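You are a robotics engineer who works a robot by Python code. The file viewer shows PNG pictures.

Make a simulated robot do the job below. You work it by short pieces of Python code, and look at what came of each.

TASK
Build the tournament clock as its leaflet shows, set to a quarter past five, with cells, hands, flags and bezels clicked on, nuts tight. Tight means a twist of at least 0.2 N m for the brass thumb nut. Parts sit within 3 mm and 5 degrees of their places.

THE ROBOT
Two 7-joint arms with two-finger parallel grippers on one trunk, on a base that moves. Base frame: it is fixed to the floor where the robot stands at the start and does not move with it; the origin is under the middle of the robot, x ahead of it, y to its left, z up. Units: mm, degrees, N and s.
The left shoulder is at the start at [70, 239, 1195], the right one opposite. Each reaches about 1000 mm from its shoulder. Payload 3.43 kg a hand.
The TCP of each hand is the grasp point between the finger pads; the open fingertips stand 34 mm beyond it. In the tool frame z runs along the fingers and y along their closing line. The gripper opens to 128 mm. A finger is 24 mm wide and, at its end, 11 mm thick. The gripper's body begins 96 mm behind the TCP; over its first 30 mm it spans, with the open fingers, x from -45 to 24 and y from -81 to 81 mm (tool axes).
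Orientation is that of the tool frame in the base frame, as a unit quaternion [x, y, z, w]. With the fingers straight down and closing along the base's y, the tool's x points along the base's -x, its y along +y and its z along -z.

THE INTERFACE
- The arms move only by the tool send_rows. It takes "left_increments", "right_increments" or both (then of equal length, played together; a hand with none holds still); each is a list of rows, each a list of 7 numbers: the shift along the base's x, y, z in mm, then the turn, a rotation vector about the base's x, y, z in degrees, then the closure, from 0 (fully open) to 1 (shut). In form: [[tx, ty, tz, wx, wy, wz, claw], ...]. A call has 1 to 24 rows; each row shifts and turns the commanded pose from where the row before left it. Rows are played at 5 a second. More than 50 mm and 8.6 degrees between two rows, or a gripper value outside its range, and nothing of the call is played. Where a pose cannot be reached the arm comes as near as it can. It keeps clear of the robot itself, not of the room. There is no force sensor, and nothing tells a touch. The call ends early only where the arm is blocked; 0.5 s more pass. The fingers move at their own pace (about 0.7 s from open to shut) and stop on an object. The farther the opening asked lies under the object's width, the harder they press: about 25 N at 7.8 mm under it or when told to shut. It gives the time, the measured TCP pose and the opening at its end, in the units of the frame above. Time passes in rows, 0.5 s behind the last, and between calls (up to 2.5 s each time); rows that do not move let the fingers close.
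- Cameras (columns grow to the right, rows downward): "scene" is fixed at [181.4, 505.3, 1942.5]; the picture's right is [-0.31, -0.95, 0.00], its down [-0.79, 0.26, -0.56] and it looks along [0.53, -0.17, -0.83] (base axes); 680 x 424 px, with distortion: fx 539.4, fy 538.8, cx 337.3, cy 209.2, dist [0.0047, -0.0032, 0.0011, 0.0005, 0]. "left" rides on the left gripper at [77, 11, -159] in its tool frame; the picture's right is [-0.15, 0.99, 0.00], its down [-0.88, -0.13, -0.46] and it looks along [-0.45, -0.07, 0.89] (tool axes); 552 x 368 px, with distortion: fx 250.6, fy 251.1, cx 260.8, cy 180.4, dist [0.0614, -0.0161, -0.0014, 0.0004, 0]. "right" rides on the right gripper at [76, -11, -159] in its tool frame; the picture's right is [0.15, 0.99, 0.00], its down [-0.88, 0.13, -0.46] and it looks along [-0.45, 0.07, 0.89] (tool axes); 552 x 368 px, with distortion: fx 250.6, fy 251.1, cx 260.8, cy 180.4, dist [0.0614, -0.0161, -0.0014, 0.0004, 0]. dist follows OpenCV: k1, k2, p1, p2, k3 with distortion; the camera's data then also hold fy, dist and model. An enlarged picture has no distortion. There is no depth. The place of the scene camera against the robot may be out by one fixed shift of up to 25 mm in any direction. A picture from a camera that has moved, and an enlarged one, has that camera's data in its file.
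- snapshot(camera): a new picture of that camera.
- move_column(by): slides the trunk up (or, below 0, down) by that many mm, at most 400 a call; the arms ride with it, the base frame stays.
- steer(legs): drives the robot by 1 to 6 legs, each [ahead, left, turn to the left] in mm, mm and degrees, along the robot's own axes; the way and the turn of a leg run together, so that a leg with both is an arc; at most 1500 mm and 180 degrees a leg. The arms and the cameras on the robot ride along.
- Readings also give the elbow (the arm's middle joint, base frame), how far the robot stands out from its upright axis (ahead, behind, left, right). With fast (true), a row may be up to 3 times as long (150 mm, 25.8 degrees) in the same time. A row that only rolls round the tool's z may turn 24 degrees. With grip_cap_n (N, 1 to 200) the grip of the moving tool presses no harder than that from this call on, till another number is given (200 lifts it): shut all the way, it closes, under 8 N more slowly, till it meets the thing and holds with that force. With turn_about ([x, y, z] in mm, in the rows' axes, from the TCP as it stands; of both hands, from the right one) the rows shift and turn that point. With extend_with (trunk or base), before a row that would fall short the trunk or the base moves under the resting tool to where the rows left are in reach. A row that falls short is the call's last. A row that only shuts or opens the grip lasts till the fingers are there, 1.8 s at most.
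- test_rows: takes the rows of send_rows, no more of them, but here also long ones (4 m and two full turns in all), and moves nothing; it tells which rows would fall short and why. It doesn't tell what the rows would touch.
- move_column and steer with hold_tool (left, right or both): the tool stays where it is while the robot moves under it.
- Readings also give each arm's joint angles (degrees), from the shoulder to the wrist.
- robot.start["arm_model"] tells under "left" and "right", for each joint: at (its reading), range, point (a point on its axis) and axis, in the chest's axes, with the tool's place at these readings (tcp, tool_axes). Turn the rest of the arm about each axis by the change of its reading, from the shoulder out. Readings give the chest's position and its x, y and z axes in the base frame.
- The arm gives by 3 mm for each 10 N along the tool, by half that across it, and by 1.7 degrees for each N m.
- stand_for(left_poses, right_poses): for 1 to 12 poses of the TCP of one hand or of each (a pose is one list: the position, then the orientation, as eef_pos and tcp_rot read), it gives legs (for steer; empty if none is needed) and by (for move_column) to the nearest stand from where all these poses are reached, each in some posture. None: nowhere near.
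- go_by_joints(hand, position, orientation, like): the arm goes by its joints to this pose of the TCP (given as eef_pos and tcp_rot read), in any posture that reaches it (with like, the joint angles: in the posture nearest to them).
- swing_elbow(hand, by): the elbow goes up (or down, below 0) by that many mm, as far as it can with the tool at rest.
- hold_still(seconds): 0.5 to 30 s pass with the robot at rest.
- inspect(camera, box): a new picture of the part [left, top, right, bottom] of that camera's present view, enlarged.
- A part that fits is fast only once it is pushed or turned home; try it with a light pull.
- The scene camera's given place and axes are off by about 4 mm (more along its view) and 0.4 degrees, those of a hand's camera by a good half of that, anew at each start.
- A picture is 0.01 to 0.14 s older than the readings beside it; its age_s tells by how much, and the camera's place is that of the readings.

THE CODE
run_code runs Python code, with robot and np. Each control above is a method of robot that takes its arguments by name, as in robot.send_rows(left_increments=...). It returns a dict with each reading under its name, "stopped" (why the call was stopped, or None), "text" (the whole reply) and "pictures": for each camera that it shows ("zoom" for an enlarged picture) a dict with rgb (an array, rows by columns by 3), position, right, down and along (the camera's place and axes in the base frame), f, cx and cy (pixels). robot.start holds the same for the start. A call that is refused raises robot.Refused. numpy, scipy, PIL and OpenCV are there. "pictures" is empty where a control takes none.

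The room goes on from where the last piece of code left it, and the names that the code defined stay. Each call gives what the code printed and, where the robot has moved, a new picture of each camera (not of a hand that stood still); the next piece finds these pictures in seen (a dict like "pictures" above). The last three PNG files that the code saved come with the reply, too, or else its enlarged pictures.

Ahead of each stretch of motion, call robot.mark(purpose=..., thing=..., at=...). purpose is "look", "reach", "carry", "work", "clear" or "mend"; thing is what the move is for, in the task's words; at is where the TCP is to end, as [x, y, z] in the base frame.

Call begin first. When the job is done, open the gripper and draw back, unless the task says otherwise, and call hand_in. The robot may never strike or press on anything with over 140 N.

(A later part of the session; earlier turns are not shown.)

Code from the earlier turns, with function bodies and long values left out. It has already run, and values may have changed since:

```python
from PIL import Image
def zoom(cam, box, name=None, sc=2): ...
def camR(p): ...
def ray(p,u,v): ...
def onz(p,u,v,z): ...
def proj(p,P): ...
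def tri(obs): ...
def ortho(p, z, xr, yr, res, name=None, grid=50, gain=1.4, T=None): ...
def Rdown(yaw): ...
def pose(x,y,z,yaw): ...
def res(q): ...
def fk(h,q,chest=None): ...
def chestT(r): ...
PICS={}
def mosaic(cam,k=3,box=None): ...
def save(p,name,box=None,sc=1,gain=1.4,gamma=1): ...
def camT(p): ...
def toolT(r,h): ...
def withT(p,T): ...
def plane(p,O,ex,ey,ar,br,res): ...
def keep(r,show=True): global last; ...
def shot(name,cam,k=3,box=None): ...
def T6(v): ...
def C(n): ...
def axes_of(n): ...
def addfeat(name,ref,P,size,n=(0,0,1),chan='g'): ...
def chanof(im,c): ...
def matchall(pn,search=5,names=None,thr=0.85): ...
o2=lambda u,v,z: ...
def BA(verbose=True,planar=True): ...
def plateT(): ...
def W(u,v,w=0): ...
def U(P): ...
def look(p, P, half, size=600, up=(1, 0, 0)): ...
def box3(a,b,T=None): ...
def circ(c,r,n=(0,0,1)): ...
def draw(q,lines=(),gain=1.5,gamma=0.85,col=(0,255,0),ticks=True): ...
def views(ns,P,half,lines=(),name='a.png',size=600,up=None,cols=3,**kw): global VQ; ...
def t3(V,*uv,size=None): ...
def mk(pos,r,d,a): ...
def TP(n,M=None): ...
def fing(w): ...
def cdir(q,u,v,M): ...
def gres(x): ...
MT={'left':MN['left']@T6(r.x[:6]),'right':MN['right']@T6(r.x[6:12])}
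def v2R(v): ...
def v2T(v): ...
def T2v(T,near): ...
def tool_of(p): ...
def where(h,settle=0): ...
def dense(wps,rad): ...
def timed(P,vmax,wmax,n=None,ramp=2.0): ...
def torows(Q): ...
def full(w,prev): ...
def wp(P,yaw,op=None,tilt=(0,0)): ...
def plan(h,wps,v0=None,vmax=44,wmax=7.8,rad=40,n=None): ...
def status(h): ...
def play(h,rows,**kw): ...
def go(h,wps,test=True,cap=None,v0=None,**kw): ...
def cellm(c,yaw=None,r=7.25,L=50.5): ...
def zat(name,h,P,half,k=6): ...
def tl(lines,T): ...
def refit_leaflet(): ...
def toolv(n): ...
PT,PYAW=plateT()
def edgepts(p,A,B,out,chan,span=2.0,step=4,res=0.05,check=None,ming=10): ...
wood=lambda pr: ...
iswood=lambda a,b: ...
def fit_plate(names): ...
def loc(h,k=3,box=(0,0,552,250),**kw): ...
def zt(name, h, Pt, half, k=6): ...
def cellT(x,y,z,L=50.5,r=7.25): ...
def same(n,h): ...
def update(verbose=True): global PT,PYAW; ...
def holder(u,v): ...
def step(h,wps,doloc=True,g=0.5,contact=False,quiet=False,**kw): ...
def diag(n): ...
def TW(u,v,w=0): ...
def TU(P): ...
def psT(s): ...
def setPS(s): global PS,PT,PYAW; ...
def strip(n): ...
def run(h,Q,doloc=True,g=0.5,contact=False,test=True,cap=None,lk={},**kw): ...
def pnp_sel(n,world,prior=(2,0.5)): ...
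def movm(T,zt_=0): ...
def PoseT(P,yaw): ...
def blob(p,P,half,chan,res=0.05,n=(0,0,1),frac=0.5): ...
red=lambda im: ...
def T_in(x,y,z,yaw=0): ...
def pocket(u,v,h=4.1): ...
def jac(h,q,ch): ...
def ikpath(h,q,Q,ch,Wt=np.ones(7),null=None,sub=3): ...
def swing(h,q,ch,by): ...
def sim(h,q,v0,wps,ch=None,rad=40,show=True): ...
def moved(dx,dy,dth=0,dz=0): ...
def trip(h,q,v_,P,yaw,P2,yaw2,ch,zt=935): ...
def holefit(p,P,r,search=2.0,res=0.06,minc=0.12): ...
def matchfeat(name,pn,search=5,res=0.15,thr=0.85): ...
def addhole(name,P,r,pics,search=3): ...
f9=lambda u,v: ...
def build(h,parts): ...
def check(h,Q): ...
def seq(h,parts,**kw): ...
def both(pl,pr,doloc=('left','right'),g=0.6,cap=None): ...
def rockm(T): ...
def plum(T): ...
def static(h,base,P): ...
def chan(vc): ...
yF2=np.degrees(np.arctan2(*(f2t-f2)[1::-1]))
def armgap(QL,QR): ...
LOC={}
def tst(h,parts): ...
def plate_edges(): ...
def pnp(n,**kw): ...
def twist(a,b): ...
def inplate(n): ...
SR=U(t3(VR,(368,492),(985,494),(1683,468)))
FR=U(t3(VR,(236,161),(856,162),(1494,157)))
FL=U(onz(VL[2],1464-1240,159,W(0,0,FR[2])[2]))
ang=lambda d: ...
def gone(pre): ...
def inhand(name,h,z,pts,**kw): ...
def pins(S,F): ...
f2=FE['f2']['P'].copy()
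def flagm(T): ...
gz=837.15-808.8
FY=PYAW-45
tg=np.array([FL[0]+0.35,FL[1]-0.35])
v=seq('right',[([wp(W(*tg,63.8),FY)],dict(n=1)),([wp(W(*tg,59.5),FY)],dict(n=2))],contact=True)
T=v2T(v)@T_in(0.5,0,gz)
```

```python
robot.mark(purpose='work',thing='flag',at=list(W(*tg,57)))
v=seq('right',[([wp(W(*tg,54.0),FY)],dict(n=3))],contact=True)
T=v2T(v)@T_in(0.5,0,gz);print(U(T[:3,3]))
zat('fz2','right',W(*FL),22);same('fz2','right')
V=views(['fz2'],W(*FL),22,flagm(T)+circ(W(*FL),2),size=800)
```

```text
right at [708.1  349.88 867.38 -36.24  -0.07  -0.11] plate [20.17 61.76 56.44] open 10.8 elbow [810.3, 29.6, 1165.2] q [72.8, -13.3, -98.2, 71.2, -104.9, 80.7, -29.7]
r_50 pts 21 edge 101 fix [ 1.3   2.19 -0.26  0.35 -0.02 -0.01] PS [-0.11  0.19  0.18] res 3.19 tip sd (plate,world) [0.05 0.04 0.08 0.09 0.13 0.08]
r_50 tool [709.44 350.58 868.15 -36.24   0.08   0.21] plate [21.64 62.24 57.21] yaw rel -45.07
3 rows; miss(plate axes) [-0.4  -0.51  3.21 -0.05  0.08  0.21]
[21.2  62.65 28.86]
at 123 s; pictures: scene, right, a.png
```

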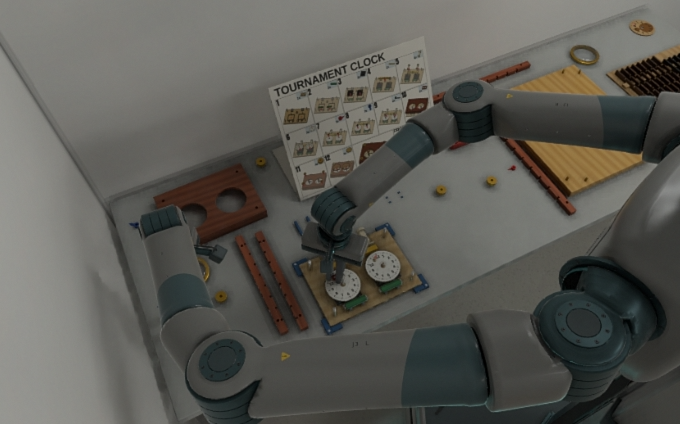

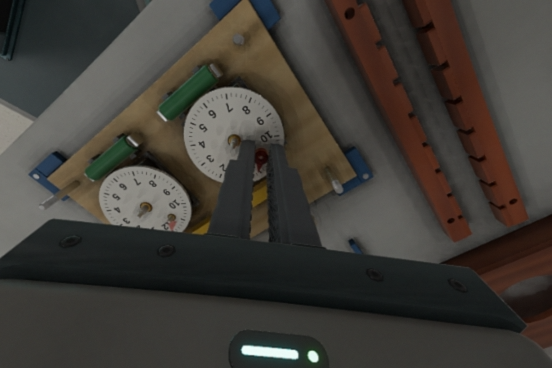

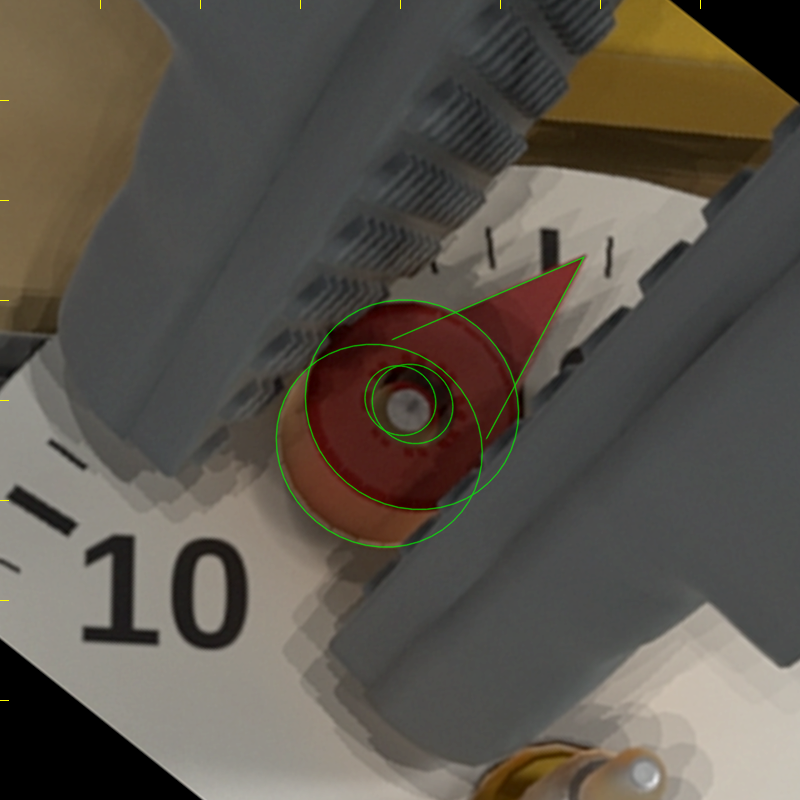

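```python
v=seq('right',[([wp(W(*tg,59.3),FY)],dict(n=2))],contact=True)
pnp_sel(LOC['right'][0],True)
T=v2T(v)@T_in(0.5,0,gz);print(U(T[:3,3]))
zat('fz3','right',W(*FL),22);same('fz3','right')
a=withT(PICS['fz2'],MT['right']);b=withT(PICS['fz3'],MT['right'])
V=views([a,b],[0,0,gz+3],28,(),size=700,up=np.array([-1,0,0.]))
```

```text
right at [709.25 349.94 870.61 -36.26  -0.03  -0.25] plate [21.36 61.64 59.67] open 10.8 elbow [813.8, 28.8, 1168.3] q [73.0, -13.2, -98.1, 71.8, -105.0, 80.9, -29.1]
r_51 pts 21 edge 101 fix [ 0.59  0.05 -0.01  0.27 -0.01 -0.  ] PS [-0.09  0.21  0.16] res 3.78 tip sd (plate,world) [0.06 0.05 0.08 0.08 0.13 0.08]
r_51 tool [708.89 350.77 870.28 -36.26   0.09  -0.  ] plate [21.08 62.51 59.34] yaw rel -45.07
2 rows; miss(plate axes) [-0.87 -0.24  0.04 -0.08  0.09 -0.  ]
r_51 world 5 0 [20.62 62.21 59.3 ] [-36.21   0.12  -0.2 ]
[20.74 62.9  30.99]
at 124 s; pictures: scene, a.png
```

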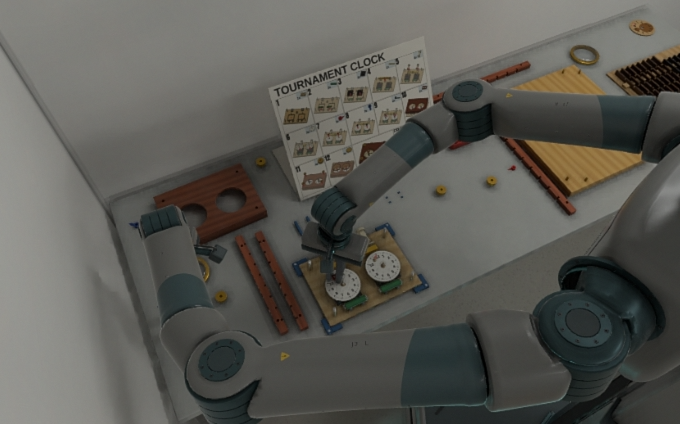

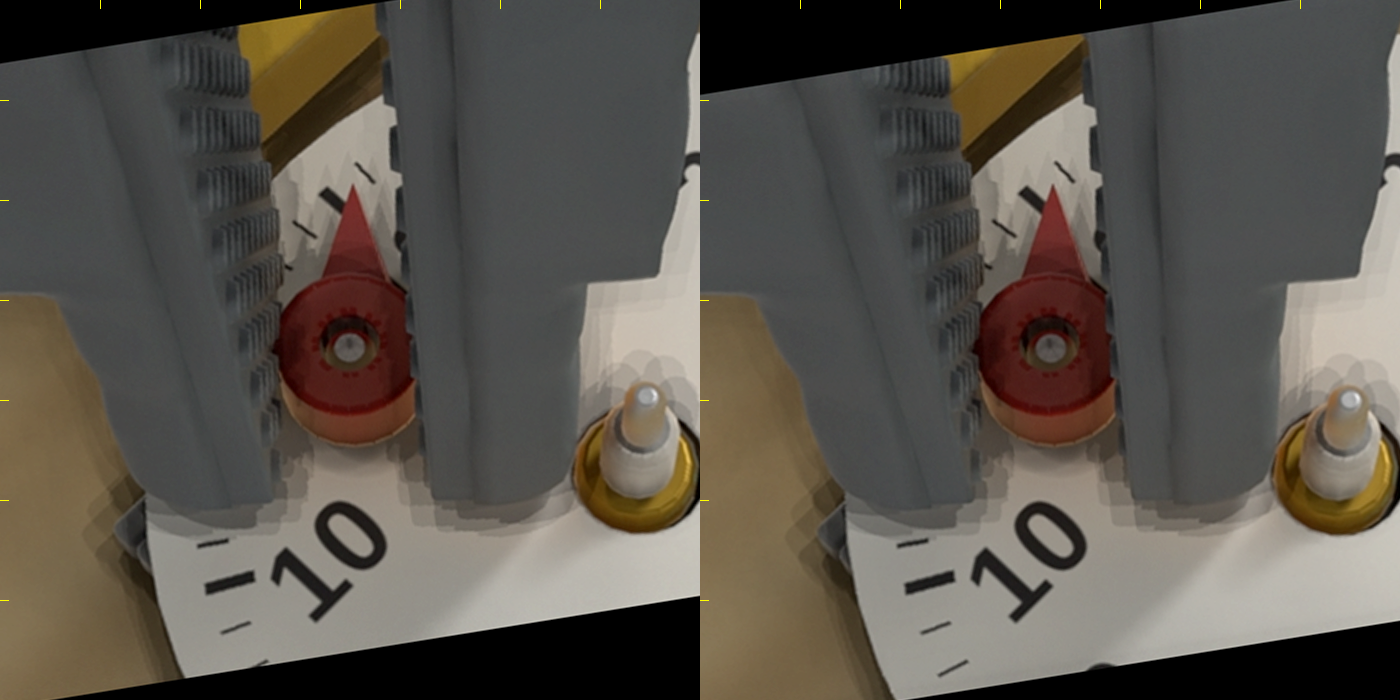

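```python
robot.mark(purpose='clear',thing='flag',at=list(W(*tg,110)))
yg=yF2-180
print(f2,yg,static('right',(351,-81,27,100),[*f2[:2],837]))
parts=[([wp(W(tg[0]+0.3,tg[1],56.8),FY)],dict(n=1)),('grip',15.),([wp(W(*tg,80),FY),wp(W(tg[0],tg[1]-15,120),FY,18),wp([f2[0]-25,f2[1]+60,930],yg+5,24),wp([*f2[:2],880],yg,24),wp([*f2[:2],860],yg,24)],dict(rad=30))]
tst('right',parts)
Q=build('right',parts);print(len(Q));print(Q[:8].round(1))
sim('right',last['right_joint_angles'] if 'right_joint_angles' in last else None,None,None) if False else print(last.keys())
```

```text
[ 889.41 -209.56  808.8 ] -92.58483328153523 65/112
every row is in reach
21
[[709.7 351.1 870.2 -36.2   0.    0.    0. ]
 [710.  351.2 867.7 -36.2   0.    0.    0. ]
 [710.  351.2 867.7 -36.2   0.    0.   15. ]
 [710.  351.1 875.4 -36.2   0.    0.   15. ]
 [710.3 347.8 898.1 -36.2   0.    0.   15.7]
 [715.1 327.1 927.8 -37.3   0.    0.   17.9]
 [728.  285.4 930.8 -41.6   0.    0.   18.6]
 [741.2 243.4 930.8 -46.    0.    0.   19.1]]
dict_keys(['stopped', 'text', 'time', 'left_eef_pos', 'left_tcp_rot', 'left_gripper_width', 'left_joint angles', 'left_elbow', 'right_eef_pos', 'right_tcp_rot', 'right_gripper_width', 'right_joint angles', 'right_elbow', "right joints allow a turn about the tool's z of", 'trunk travel left (down, up)', 'robot x, y, heading', 'stands out', 'chest position', 'chest axes'])
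at 124 s; pictures: scene
```

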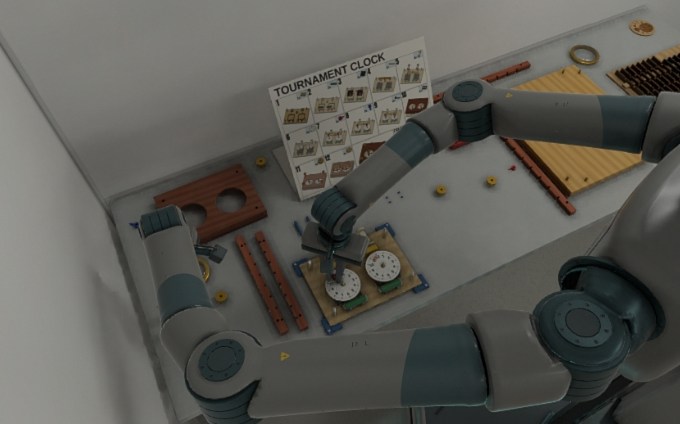

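```python
seq('right',[([wp(W(tg[0]+0.3,tg[1],56.8),FY)],dict(n=1)),('grip',14.2)],doloc=False,contact=True)
robot.mark(purpose='reach',thing='flag',at=[*f2[:2],837])
v=seq('right',[([wp(W(*tg,85),FY),wp(W(tg[0],tg[1]-15,120),FY,18),wp([f2[0]-25,f2[1]+60,930],yg+5,24),wp([*f2[:2],880],yg,24),wp([*f2[:2],855],yg,24)],dict(rad=30))])
zat('f2h','right',f2,30);same('f2h','right')
Tf=PoseT(*f2,yF2) if False else None
V=views(['f2h'],f2,30,circ(f2,6)+circ(f2,2.27),size=800)
```

```text
right at [707.04 351.04 868.51 -36.15  -0.01  -0.25] plate [19.3  63.06 57.56] open 13.8 elbow [807.8, 31.6, 1164.1] q [72.9, -13.4, -98.3, 71.4, -105.0, 80.7, -29.4]
2 rows; miss(plate axes) [-3.    0.3   0.76  0.03 -0.01 -0.25]
right at [ 887.21 -208.27  856.05  -92.3    -0.06    0.2 ] plate [ 111.68 -517.25   45.11] open 24.0 elbow [854.2, -525.6, 1214.2] q [67.0, 67.8, -98.7, 125.6, -115.6, 71.2, 2.2]
r_52 pts 2 edge 0 fix [ 1.83  0.54  0.1  -0.01  0.03 -0.  ] PS [-0.09  0.21  0.16] res 0.60 tip sd (plate,world) [1.39 0.43 0.25 0.07 0.07 0.25]
r_52 tool [ 889.18 -208.63  856.21  -92.28   -0.07    0.18] plate [ 113.57 -517.9    45.27] yaw rel -101.09
18 rows; miss(plate axes) [-0.09  0.95  1.21  0.3  -0.07  0.18]
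at 130 s; pictures: scene, right, a.png
```

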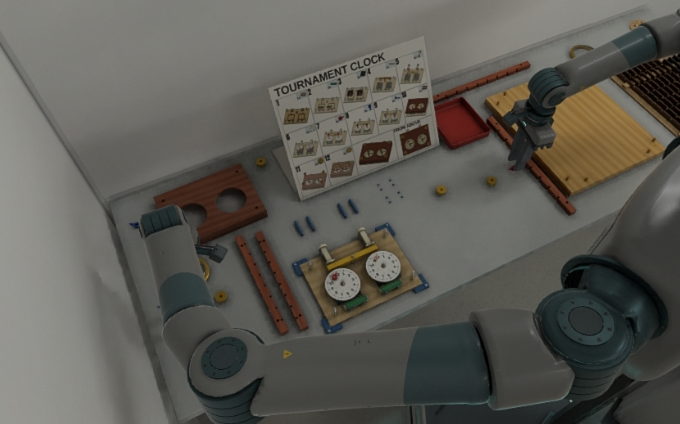

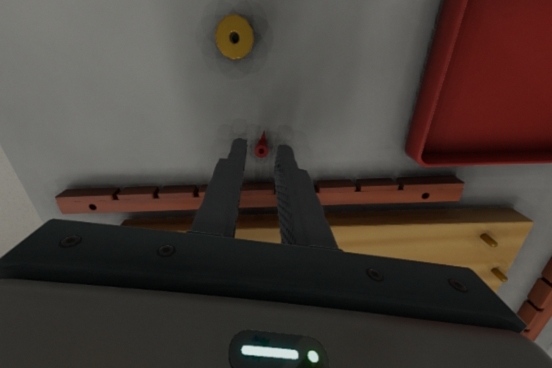

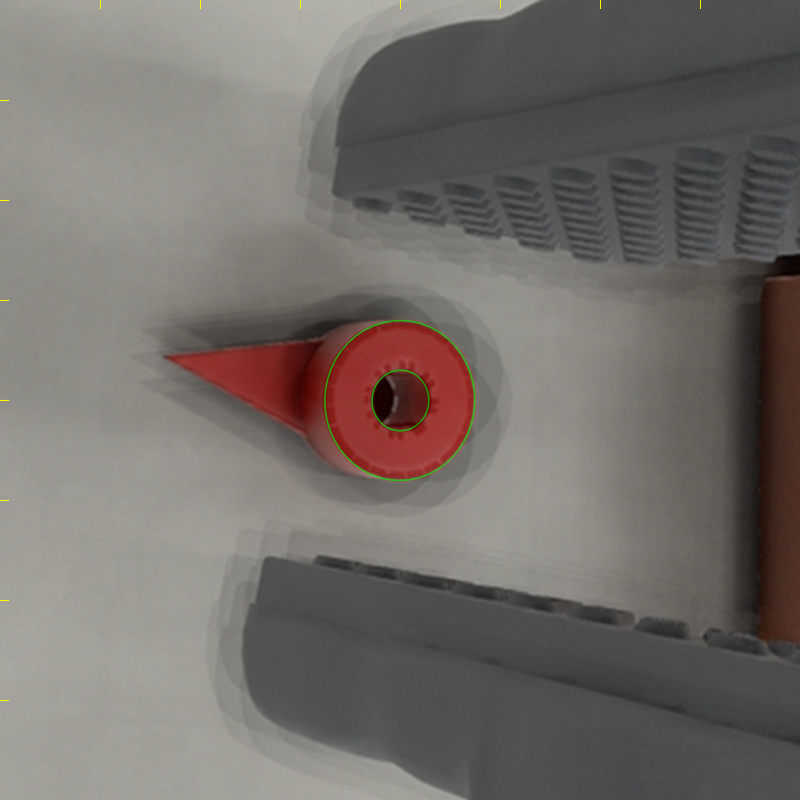

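```python
p=C('f2h');tip=onz(VQ[0],165,357,f2[2]-6.8);print(tip,np.degrees(np.arctan2(*(tip-f2)[[1,0]])),np.linalg.norm((tip-f2)[:2]))
yF2=np.degrees(np.arctan2(*(tip-f2)[[1,0]]));yg=yF2-180
v=seq('right',[([wp([*f2[:2],836.8],yg,24)],dict(n=3))],g=0.6)
print(v[:2]-f2[:2])
```

```text
[ 890.1  -192.93  802.  ] 87.6463531383813 16.644284762322993
right at [ 887.91 -209.1   837.62  -92.22   -0.03    0.17] plate [ 112.25 -518.18   26.68] open 24.0 elbow [854.4, -520.3, 1204.8] q [64.9, 66.9, -99.2, 124.0, -117.5, 69.5, 2.4]
r_53 pts 2 edge 0 fix [ 0.33 -0.09  0.19 -0.   -0.01  0.04] PS [-0.09  0.21  0.16] res 0.22 tip sd (plate,world) [1.39 0.43 0.23 0.07 0.07 0.23]
r_53 tool [ 888.21 -209.07  837.41  -92.26   -0.03    0.16] plate [ 112.55 -518.2    26.47] yaw rel -101.07
3 rows; miss(plate axes) [-1.11  0.66  0.61  0.1  -0.03  0.16]
[-1.2   0.48]
at 131 s; pictures: scene, right, 1371_zoom.png, 1372_zoom.png, 1373_zoom.png
```

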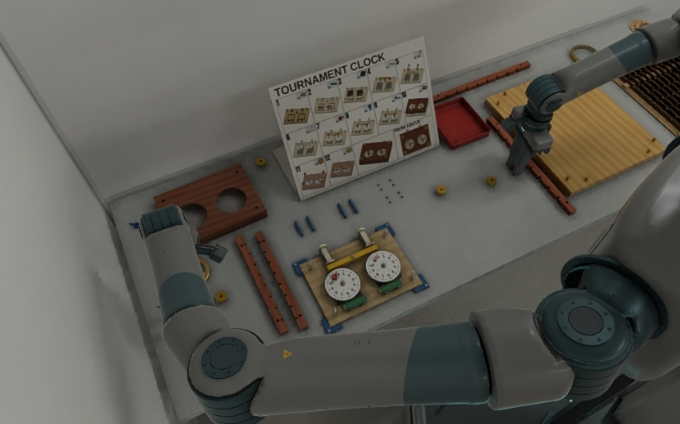

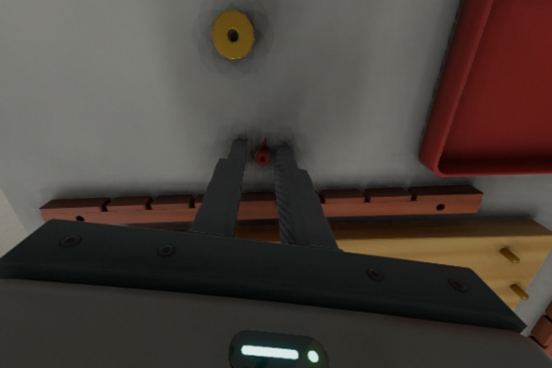

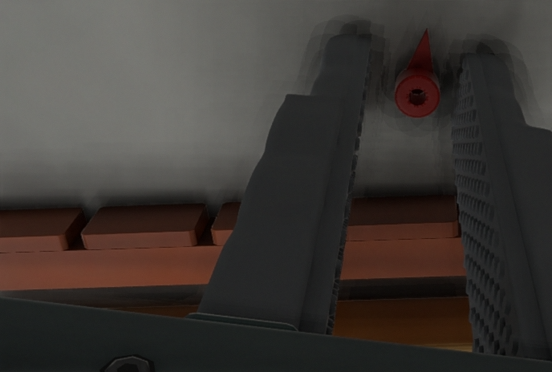

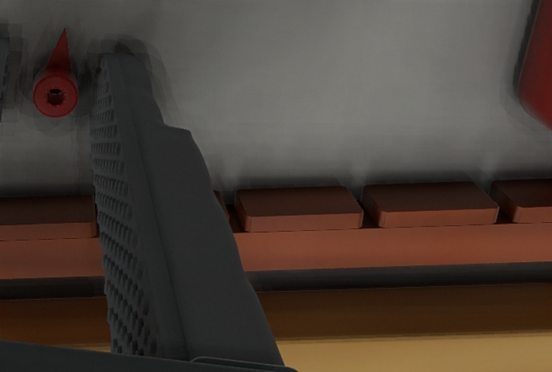

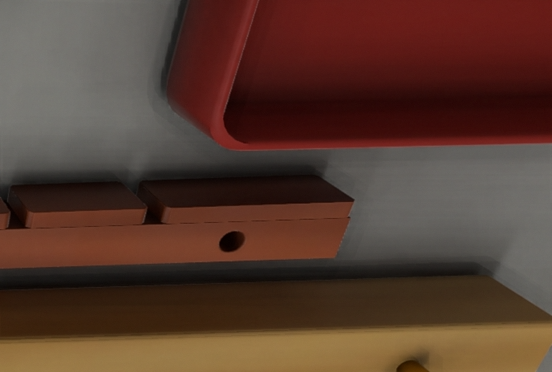

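```python
gone('f2')
seq('right',[('grip',0)],doloc=False,cap=25)
p=zt('f2g','right',[0,0,30],18)
gz2=837.41-808.8
hc=inhand('f2g','right',gz2,[((0,0),2.27)])
print(gz2,hc)
T=T_in(-hc[0][0],hc[0][1],gz2,180) if hc[0] is not None else T_in(0,0,gz2,180)
V=views([p],[0,0,gz2+2],20,flagm(T),size=800,up=np.array([-1,0,0.]))
```

```text
right at [ 887.33 -209.13  837.1   -92.18   -0.26   -0.32] plate [ 111.67 -518.12   26.16] open 11.1 elbow [855.3, -522.9, 1202.4] q [64.8, 66.8, -99.3, 124.3, -118.3, 69.7, 3.0]
1 rows; miss(plate axes) [-1.33  0.34 -0.06  0.11 -0.24 -0.42]
in hand (fwd,left) (array([ 0.21, -0.04,  0.  ]), np.float64(2.117219184254275), np.float64(0.06986812208151494))
28.610000000000014 [array([ 0.21, -0.04])]
at 131 s; pictures: scene, right, a.png
```

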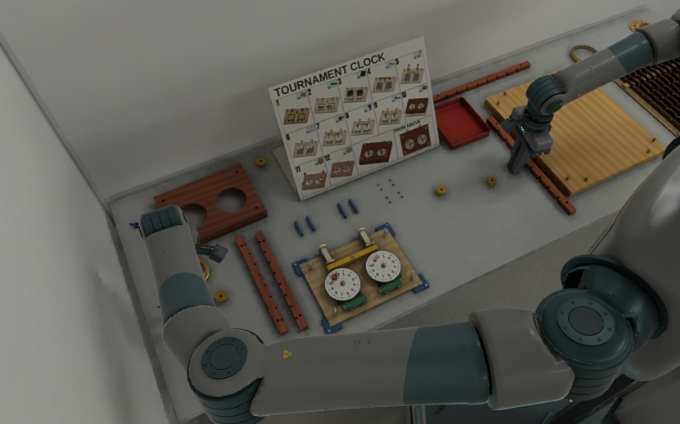

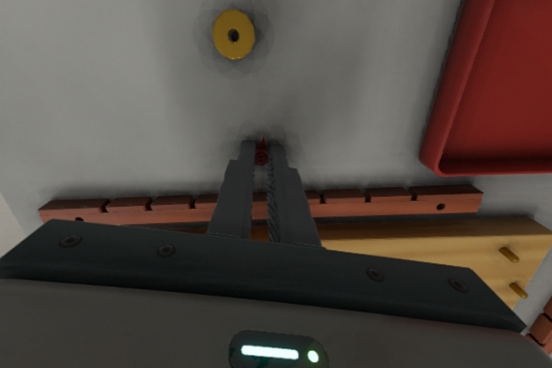

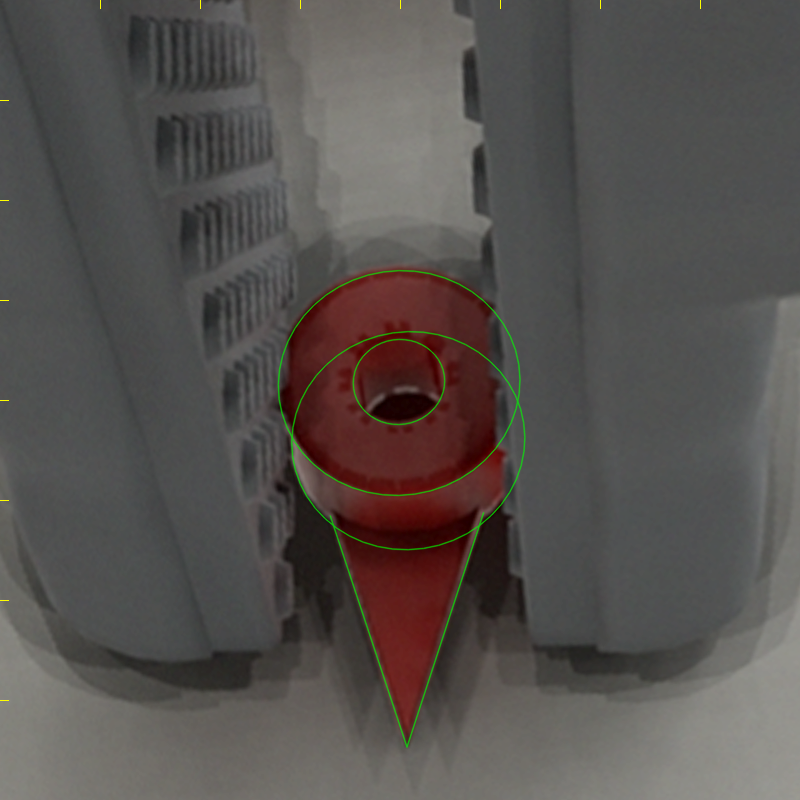

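```python
FY2=FY-180;fw=np.array([np.cos(np.radians(FY2-PYAW)),np.sin(np.radians(FY2-PYAW))]);gz=28.45
tg=FR[:2]-0.35*fw;print(tg)
robot.mark(purpose='carry',thing='flag',at=list(W(*tg,57.2)))
parts=[([wp([*f2[:2],870],yg),wp([f2[0]-20,f2[1]+40,930],yg-12),wp(W(tg[0],tg[1]-25,120),FY2+5),wp(W(*tg,90),FY2),wp(W(*tg,67.5),FY2)],dict(rad=30))]
tst('right',parts)
v=seq('right',parts,g=0.55)
if v is not None:
    T=v2T(v)@T_in(-0.35,0,gz,180);print(U(T[:3,3]))
    zat('fz','right',W(*FR),24);same('fz','right')
    V=views(['fz'],W(*FR),24,flagm(T)+circ(W(*FR),2)+circ(W(FR[0],FR[1],20.8),4)+circ(W(*SR),1.7),size=800)
```

```text
[ 21.86 -42.11]
every row is in reach
right at [ 724.63  248.18  877.51 -215.95   -0.15   -0.  ] plate [ 20.93 -41.29  66.57] open 11.1 elbow [850.5, -66.4, 1095.9] q [62.3, 1.0, -85.0, 94.3, -117.7, 96.1, 153.8]
r_54 pts 7 edge 102 fix [-0.21 -3.04 -0.5  -0.58 -0.1   0.04] PS [-0.76  0.14  0.  ] res 1.02 tip sd (plate,world) [0.06 0.05 0.08 0.1  0.1  0.08]
r_54 tool [ 726.08  248.03  877.34 -216.03    0.18    0.47] plate [ 23.12 -41.53  66.4 ] yaw rel -224.68
20 rows; miss(plate axes) [ 0.47  0.46 -1.1   0.16  0.18  0.47]
[ 22.65 -41.16  37.95]
at 137 s; pictures: scene, right, a.png
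```

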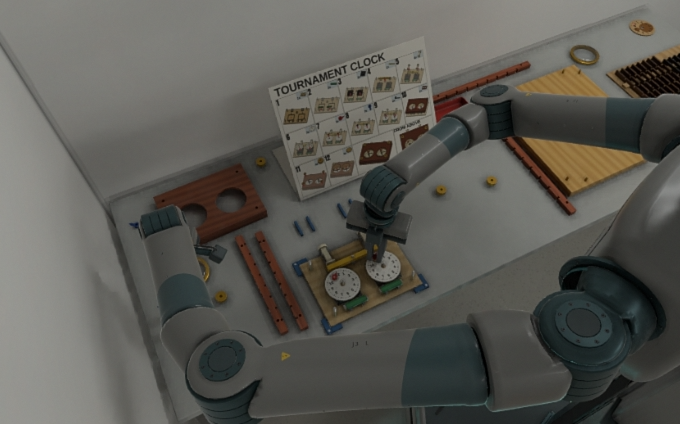

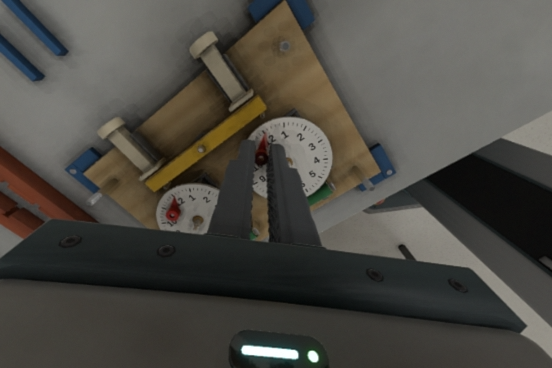

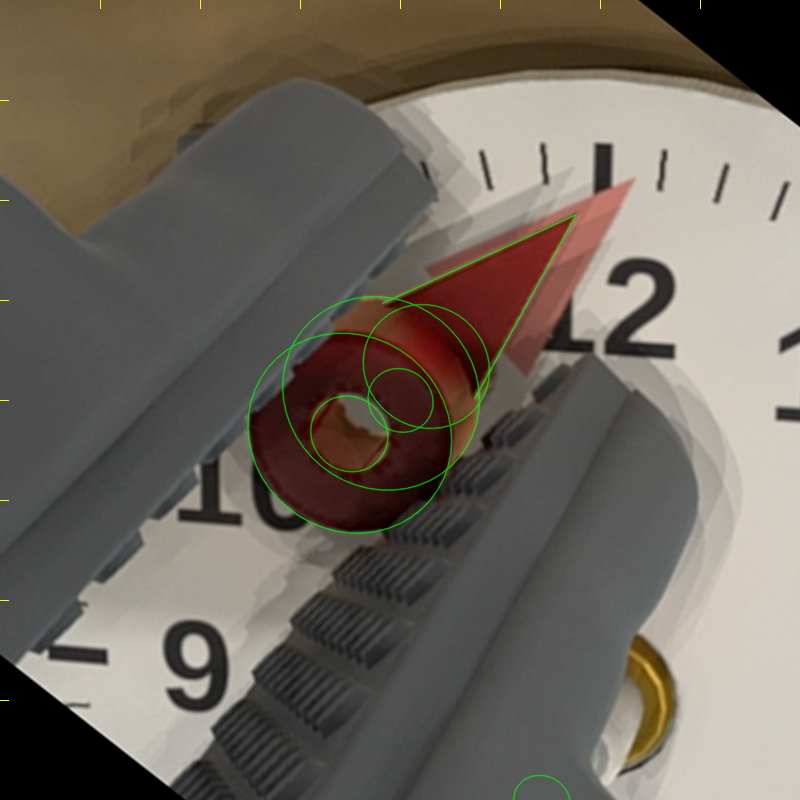

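```python
diag(LOC['right'][0])
v=seq('right',[([wp(W(*tg,65.2),FY2)],dict(n=1))],g=0.7)
T=v2T(v)@T_in(-0.35,0,gz,180);print(U(T[:3,3]),FR)
zat('fz','right',W(*FR),24);same('fz','right')
V=views(['fz'],W(*FR),24,flagm(T)+circ(W(*FR),2)+circ(W(FR[0],FR[1],20.8),4)+circ(W(*SR),1.7),size=800)
diag(LOC['right'][0])
```

```text
jFL [-0.01  0.03]; jNR [ 0.02 -0.01]; pR1 [-0.21  0.08]; pR2 [-0.11  0.1 ]; pR3 [-0.07  0.02]; pR4 [-0.16 -0.07]; pR5 [-0.2  -0.17]; 
near 22 -0.19 -0.10 0.28; far 47 -0.00 0.03 0.05; left 20 0.08 -0.13 -0.29; right 42 0.20 -0.04 -0.04; 
right at [ 724.53  246.83  876.49 -215.97   -0.14   -0.1 ] plate [ 21.41 -42.48  65.55] open 11.1 elbow [851.9, -67.5, 1094.2] q [62.1, 1.1, -85.2, 94.6, -117.9, 96.1, 154.0]
r_55 pts 8 edge 102 fix [ 0.44 -2.95  0.7  -0.71 -0.03  0.02] PS [-0.76  0.11  0.01] res 1.20 tip sd (plate,world) [0.05 0.04 0.07 0.09 0.09 0.07]
r_55 tool [ 724.68  246.35  875.48 -216.      0.2     0.52] plate [ 21.49 -42.95  64.54] yaw rel -224.66
1 rows; miss(plate axes) [-0.38 -0.86 -0.66  0.19  0.2   0.52]
[ 21.   -42.57  36.1 ] [ 21.62 -41.87  27.89]
jFL [-0.    0.01]; jNR [ 0. -0.]; pR1 [-0.16  0.07]; pR2 [-0.03  0.06]; pR3 [-0.03  0.02]; pR4 [-0.13 -0.07]; pR5 [-0.17 -0.17]; pR9 [-0.43 -0.1 ]; 
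near 21 -0.19 -0.09 0.32; far 47 -0.01 0.04 0.06; left 19 0.14 -0.15 -0.33; right 42 0.20 -0.04 -0.06;
at 137 s; pictures: scene, a.png
```

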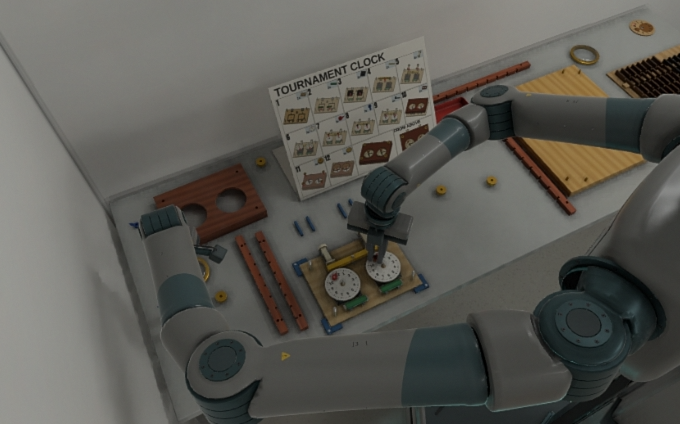

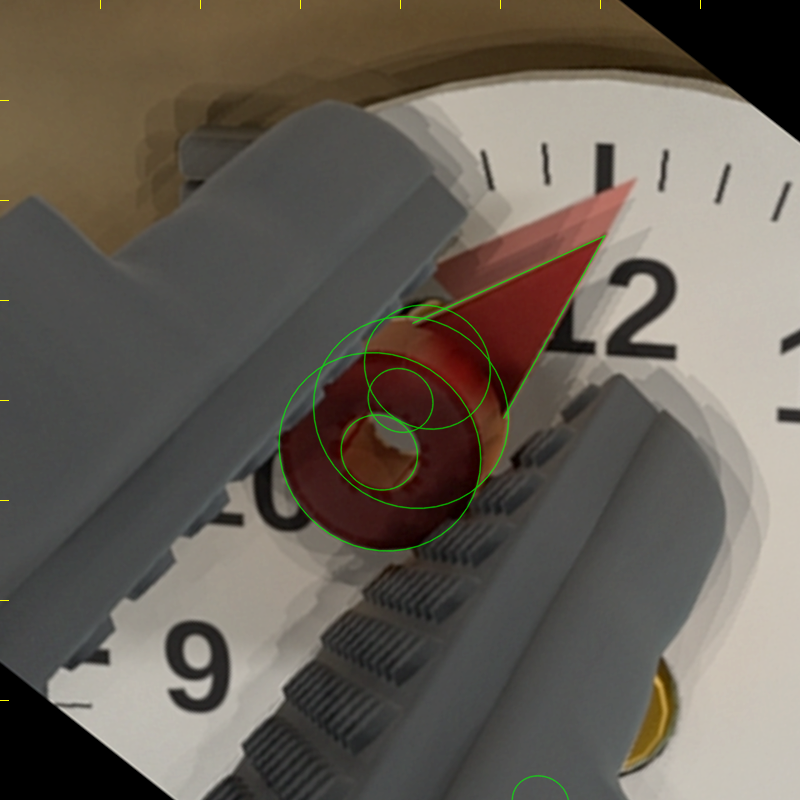

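```python
v=seq('right',[([wp(W(*tg,64.3),FY2)],dict(n=1)),([wp(W(*tg,60),FY2)],dict(n=2))],contact=True)
T=v2T(v)@T_in(-0.35,0,gz,180);print(U(T[:3,3]),FR)
zat('fz','right',W(*FR),24);same('fz','right')
V=views(['fz'],W(*FR),24,flagm(T)+circ(W(*FR),2),size=800)
```

```text
right at [ 725.21  247.    871.07 -216.45   -0.28   -0.56] plate [ 22.11 -42.39  60.13] open 11.1 elbow [851.2, -66.8, 1091.9] q [61.9, 0.8, -85.6, 94.0, -118.5, 96.1, 154.4]
r_56 pts 7 edge 98 fix [ 0.01 -1.41  0.08 -0.63  0.03  0.1 ] PS [-0.75  0.1  -0.02] res 1.02 tip sd (plate,world) [0.05 0.04 0.07 0.09 0.09 0.07]
r_56 tool [ 724.71  247.13  871.19 -216.52   -0.05    0.03] plate [ 21.64 -42.16  60.25] yaw rel -225.15
3 rows; miss(plate axes) [-0.23 -0.07  0.25 -0.33 -0.05  0.03]
[ 21.38 -41.94  31.8 ] [ 21.62 -41.87  27.89]
at 139 s; pictures: scene, right, a.png
```

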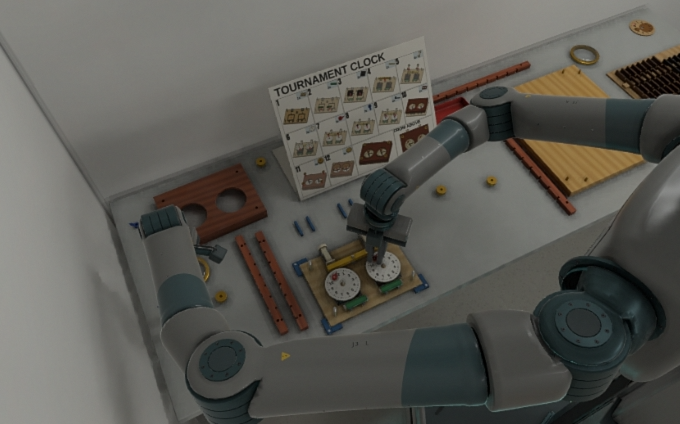

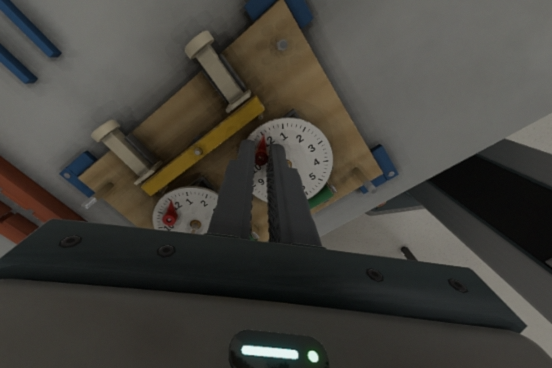

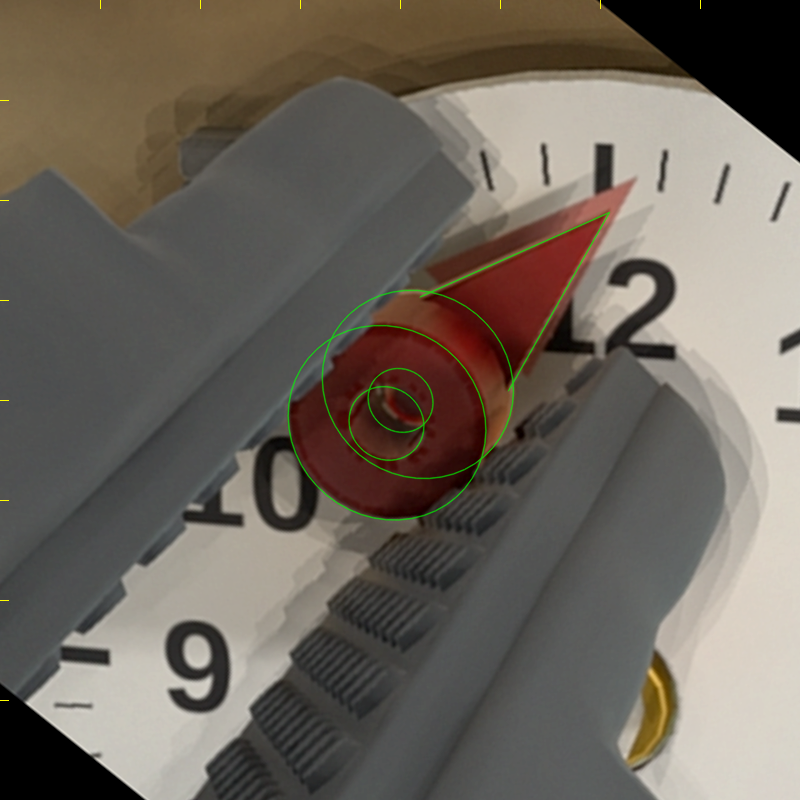

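```python
robot.mark(purpose='work',thing='flag',at=list(W(*tg,57.2)))
v=seq('right',[([wp(W(*tg,54.0),FY2)],dict(n=3))],contact=True)
T=v2T(v)@T_in(-0.35,0,gz,180);print(U(T[:3,3]))
zat('fz2','right',W(*FR),24);same('fz2','right')
if v[2]-W(0,0,0)[2]<57.9:
    v=seq('right',[([wp(W(*tg,59.4),FY2)],dict(n=2))],contact=True)
    T=v2T(v)@T_in(-0.35,0,gz,180);print(U(T[:3,3]))
    zat('fz3','right',W(*FR),24);same('fz3','right')
a=withT(PICS['fz2'],MT['right']);b=withT(PICS['fz3'],MT['right'])
V=views([a,b],[0,0,gz+3],28,(),size=700,up=np.array([-1,0,0.]))
```

```text
right at [ 723.07  248.31  867.33 -216.54   -0.35   -0.38] plate [ 20.19 -40.75  56.39] open 11.1 elbow [847.5, -67.8, 1088.5] q [61.6, 0.7, -85.8, 93.6, -118.8, 95.7, 154.1]
r_57 pts 7 edge 95 fix [ 0.71 -4.6  -0.24 -0.84 -0.09 -0.05] PS [-0.81  0.21 -0.04] res 1.35 tip sd (plate,world) [0.05 0.05 0.08 0.1  0.1  0.08]
r_57 tool [ 724.56  247.03  866.6  -216.54    0.13    0.31] plate [ 21.56 -42.34  55.65] yaw rel -225.15
3 rows; miss(plate axes) [-0.39 -0.12  1.65 -0.35  0.13  0.31]
[ 21.17 -42.    27.21]
right at [ 724.44  248.46  871.04 -216.52   -0.36   -0.38] plate [ 21.65 -40.9   60.09] open 11.1 elbow [849.8, -68.7, 1090.5] q [61.8, 0.7, -85.6, 93.9, -118.6, 96.0, 154.4]
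r_58 pts 7 edge 98 fix [ 1.21 -7.65  1.15 -1.72 -0.08 -0.02] PS [-0.97  0.48 -0.03] res 2.79 tip sd (plate,world) [0.13 0.14 0.28 0.17 0.24 0.28]
r_58 tool [ 725.4   246.85  868.88 -216.54    0.52    1.1 ] plate [ 22.52 -42.91  57.94] yaw rel -225.15
2 rows; miss(plate axes) [ 0.5  -0.52 -1.46 -0.35  0.52  1.1 ]
[ 21.77 -42.33  29.5 ]
at 141 s; pictures: scene, a.png
```

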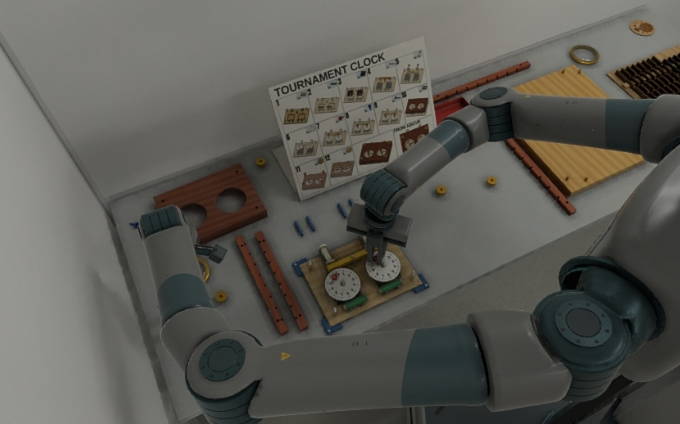

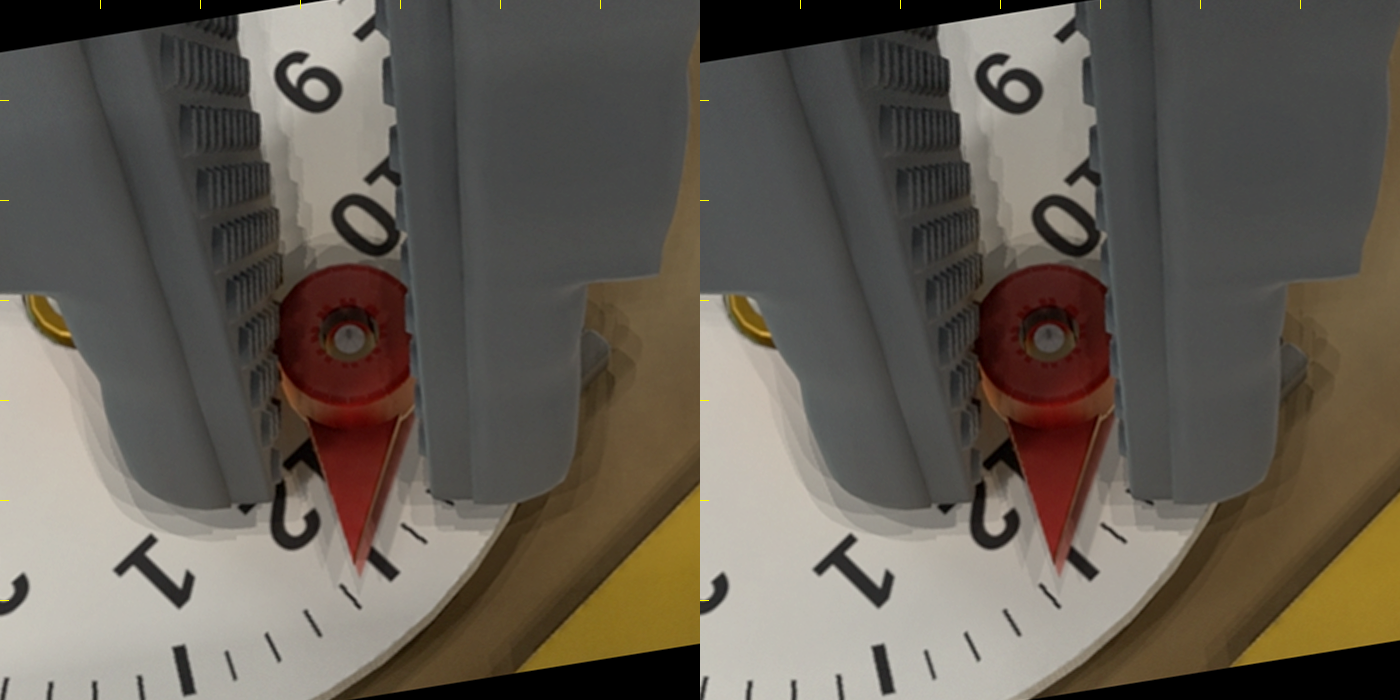

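```python
setPS(np.array([-0.76,0.12,-0.02]))
shot('S7','scene',3)
im=ortho(C('S7'),801,(500,1500),(-1100,900),1.2,name='a.png',grid=100)
print(last['stands out'],last['trunk travel left (down, up)'],last['robot x, y, heading'])
```

```text
[735.0, 299.0, 635.0, 299.0] [-773.0, 167.0] [351.0, -80.9, 27.0]
at 141 s; pictures: a.png
```

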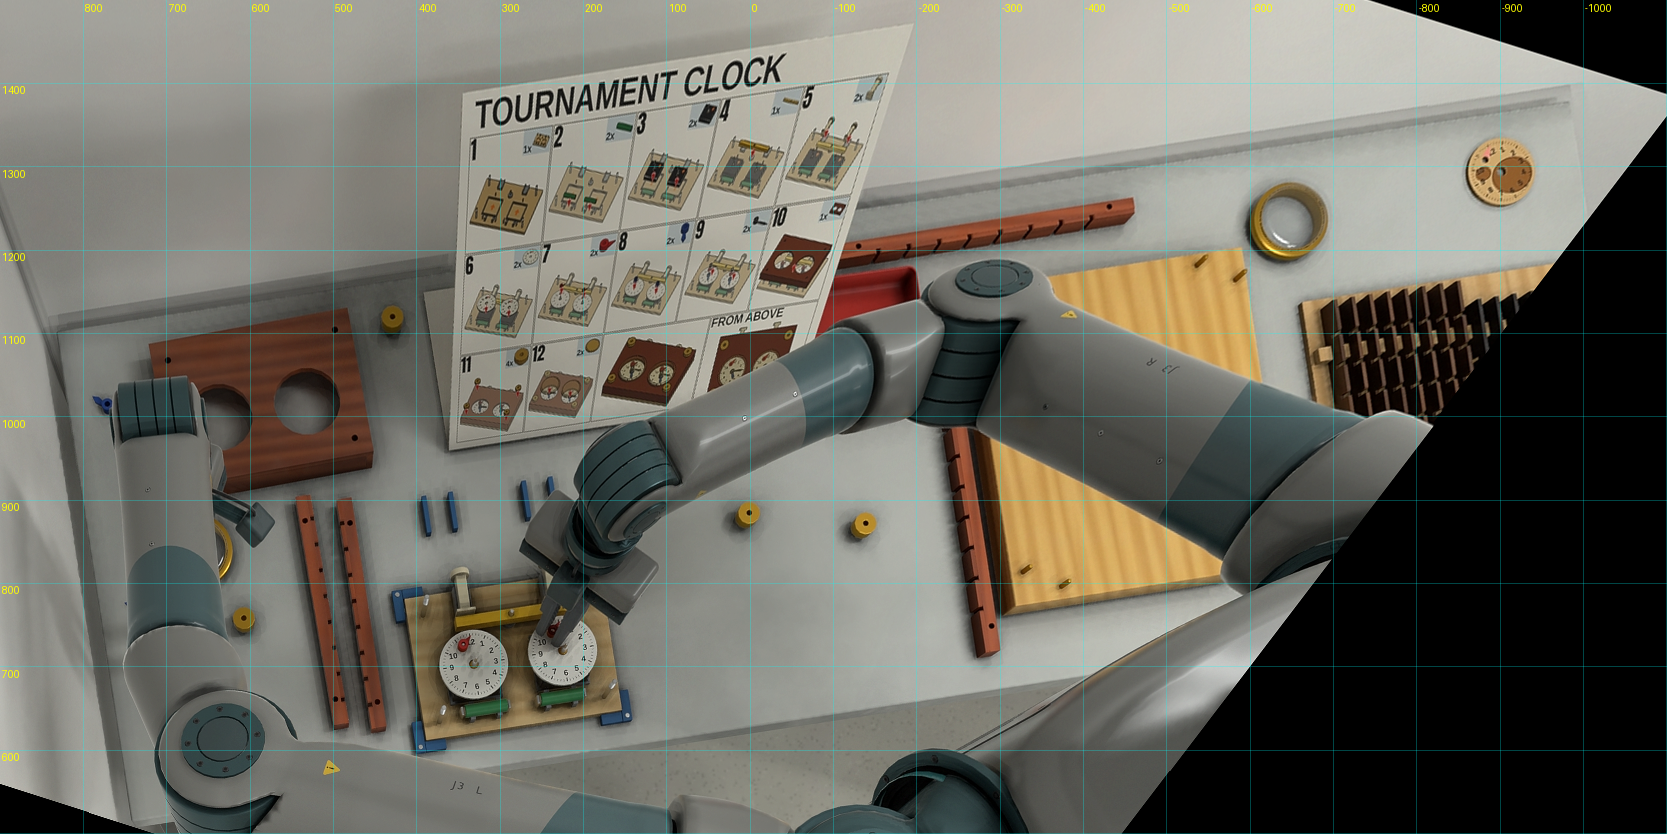

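```python
robot.mark(purpose='clear',thing='flag',at=list(W(*tg,57.2)))
seq('right',[([wp(W(*tg,56.8),FY2)],dict(n=1)),('grip',14.3)],doloc=False,contact=True)
robot.mark(purpose='look',thing='minute hand',at=[870,-700,1130])
parts=[([wp(W(*tg,85),FY2),wp(W(tg[0],tg[1]-15,125),FY2,18),wp([800,-250,1060],-150,24),wp([870,-700,1130],-82,26)],dict(rad=30))]
tst('right',parts)
v=seq('right',parts,doloc=False)
shot('Rfar','right',4)
im=ortho(C('Rfar'),801,(600,1450),(-1200,-400),0.7,name='a.png',grid=100)
shot('S8','scene',6,[280,220,440,330]);save(PICS['S8'],'b.png') if False else Image.fromarray(PICS['S8']['rgb']).save('b.png')
```

```text
right at [ 723.77  246.16  869.23 -216.46   -0.48   -0.4 ] plate [ 20.58 -43.    58.29] open 13.7 elbow [850.5, -67.4, 1090.6] q [61.7, 0.8, -85.7, 93.8, -118.7, 95.9, 154.3]
2 rows; miss(plate axes) [-1.29 -0.89  1.49 -0.28 -0.48 -0.4 ]
right predicted q [ 79. 121. -75.  96. -84.  94. -95.] elbow [ 530. -688. 1339.] wall min 795 tightest j4 -6
right hand would fall short: row 10, 11, 12, 13, 14, 15, 16, 17, 18, 19, 20, 21, 22, 23, 24 (row 10: joint 4 at its end (1 is at the shoulder); short by 45.0 mm and 6.0 degrees; another posture of the arm reaches the last pose; with extend_with the robot looks
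right predicted q [ 79. 121. -75.  96. -84.  94. -95.] elbow [ 530. -688. 1339.] wall min 795 tightest j4 -6
NOT MOVED: right hand would fall short: row 10, 11, 12, 13, 14, 15, 16, 17, 18, 19, 20, 21, 22, 23, 24 (row 10: joint 4 at its end (1 is at the shoulder); short by 45.0 mm and 6.0 degrees; another posture of the arm reaches the last pose; with extend_with the robot looks for a place from which the rows are in reach)
at 142 s; pictures: scene, right, a.png, b.png
```

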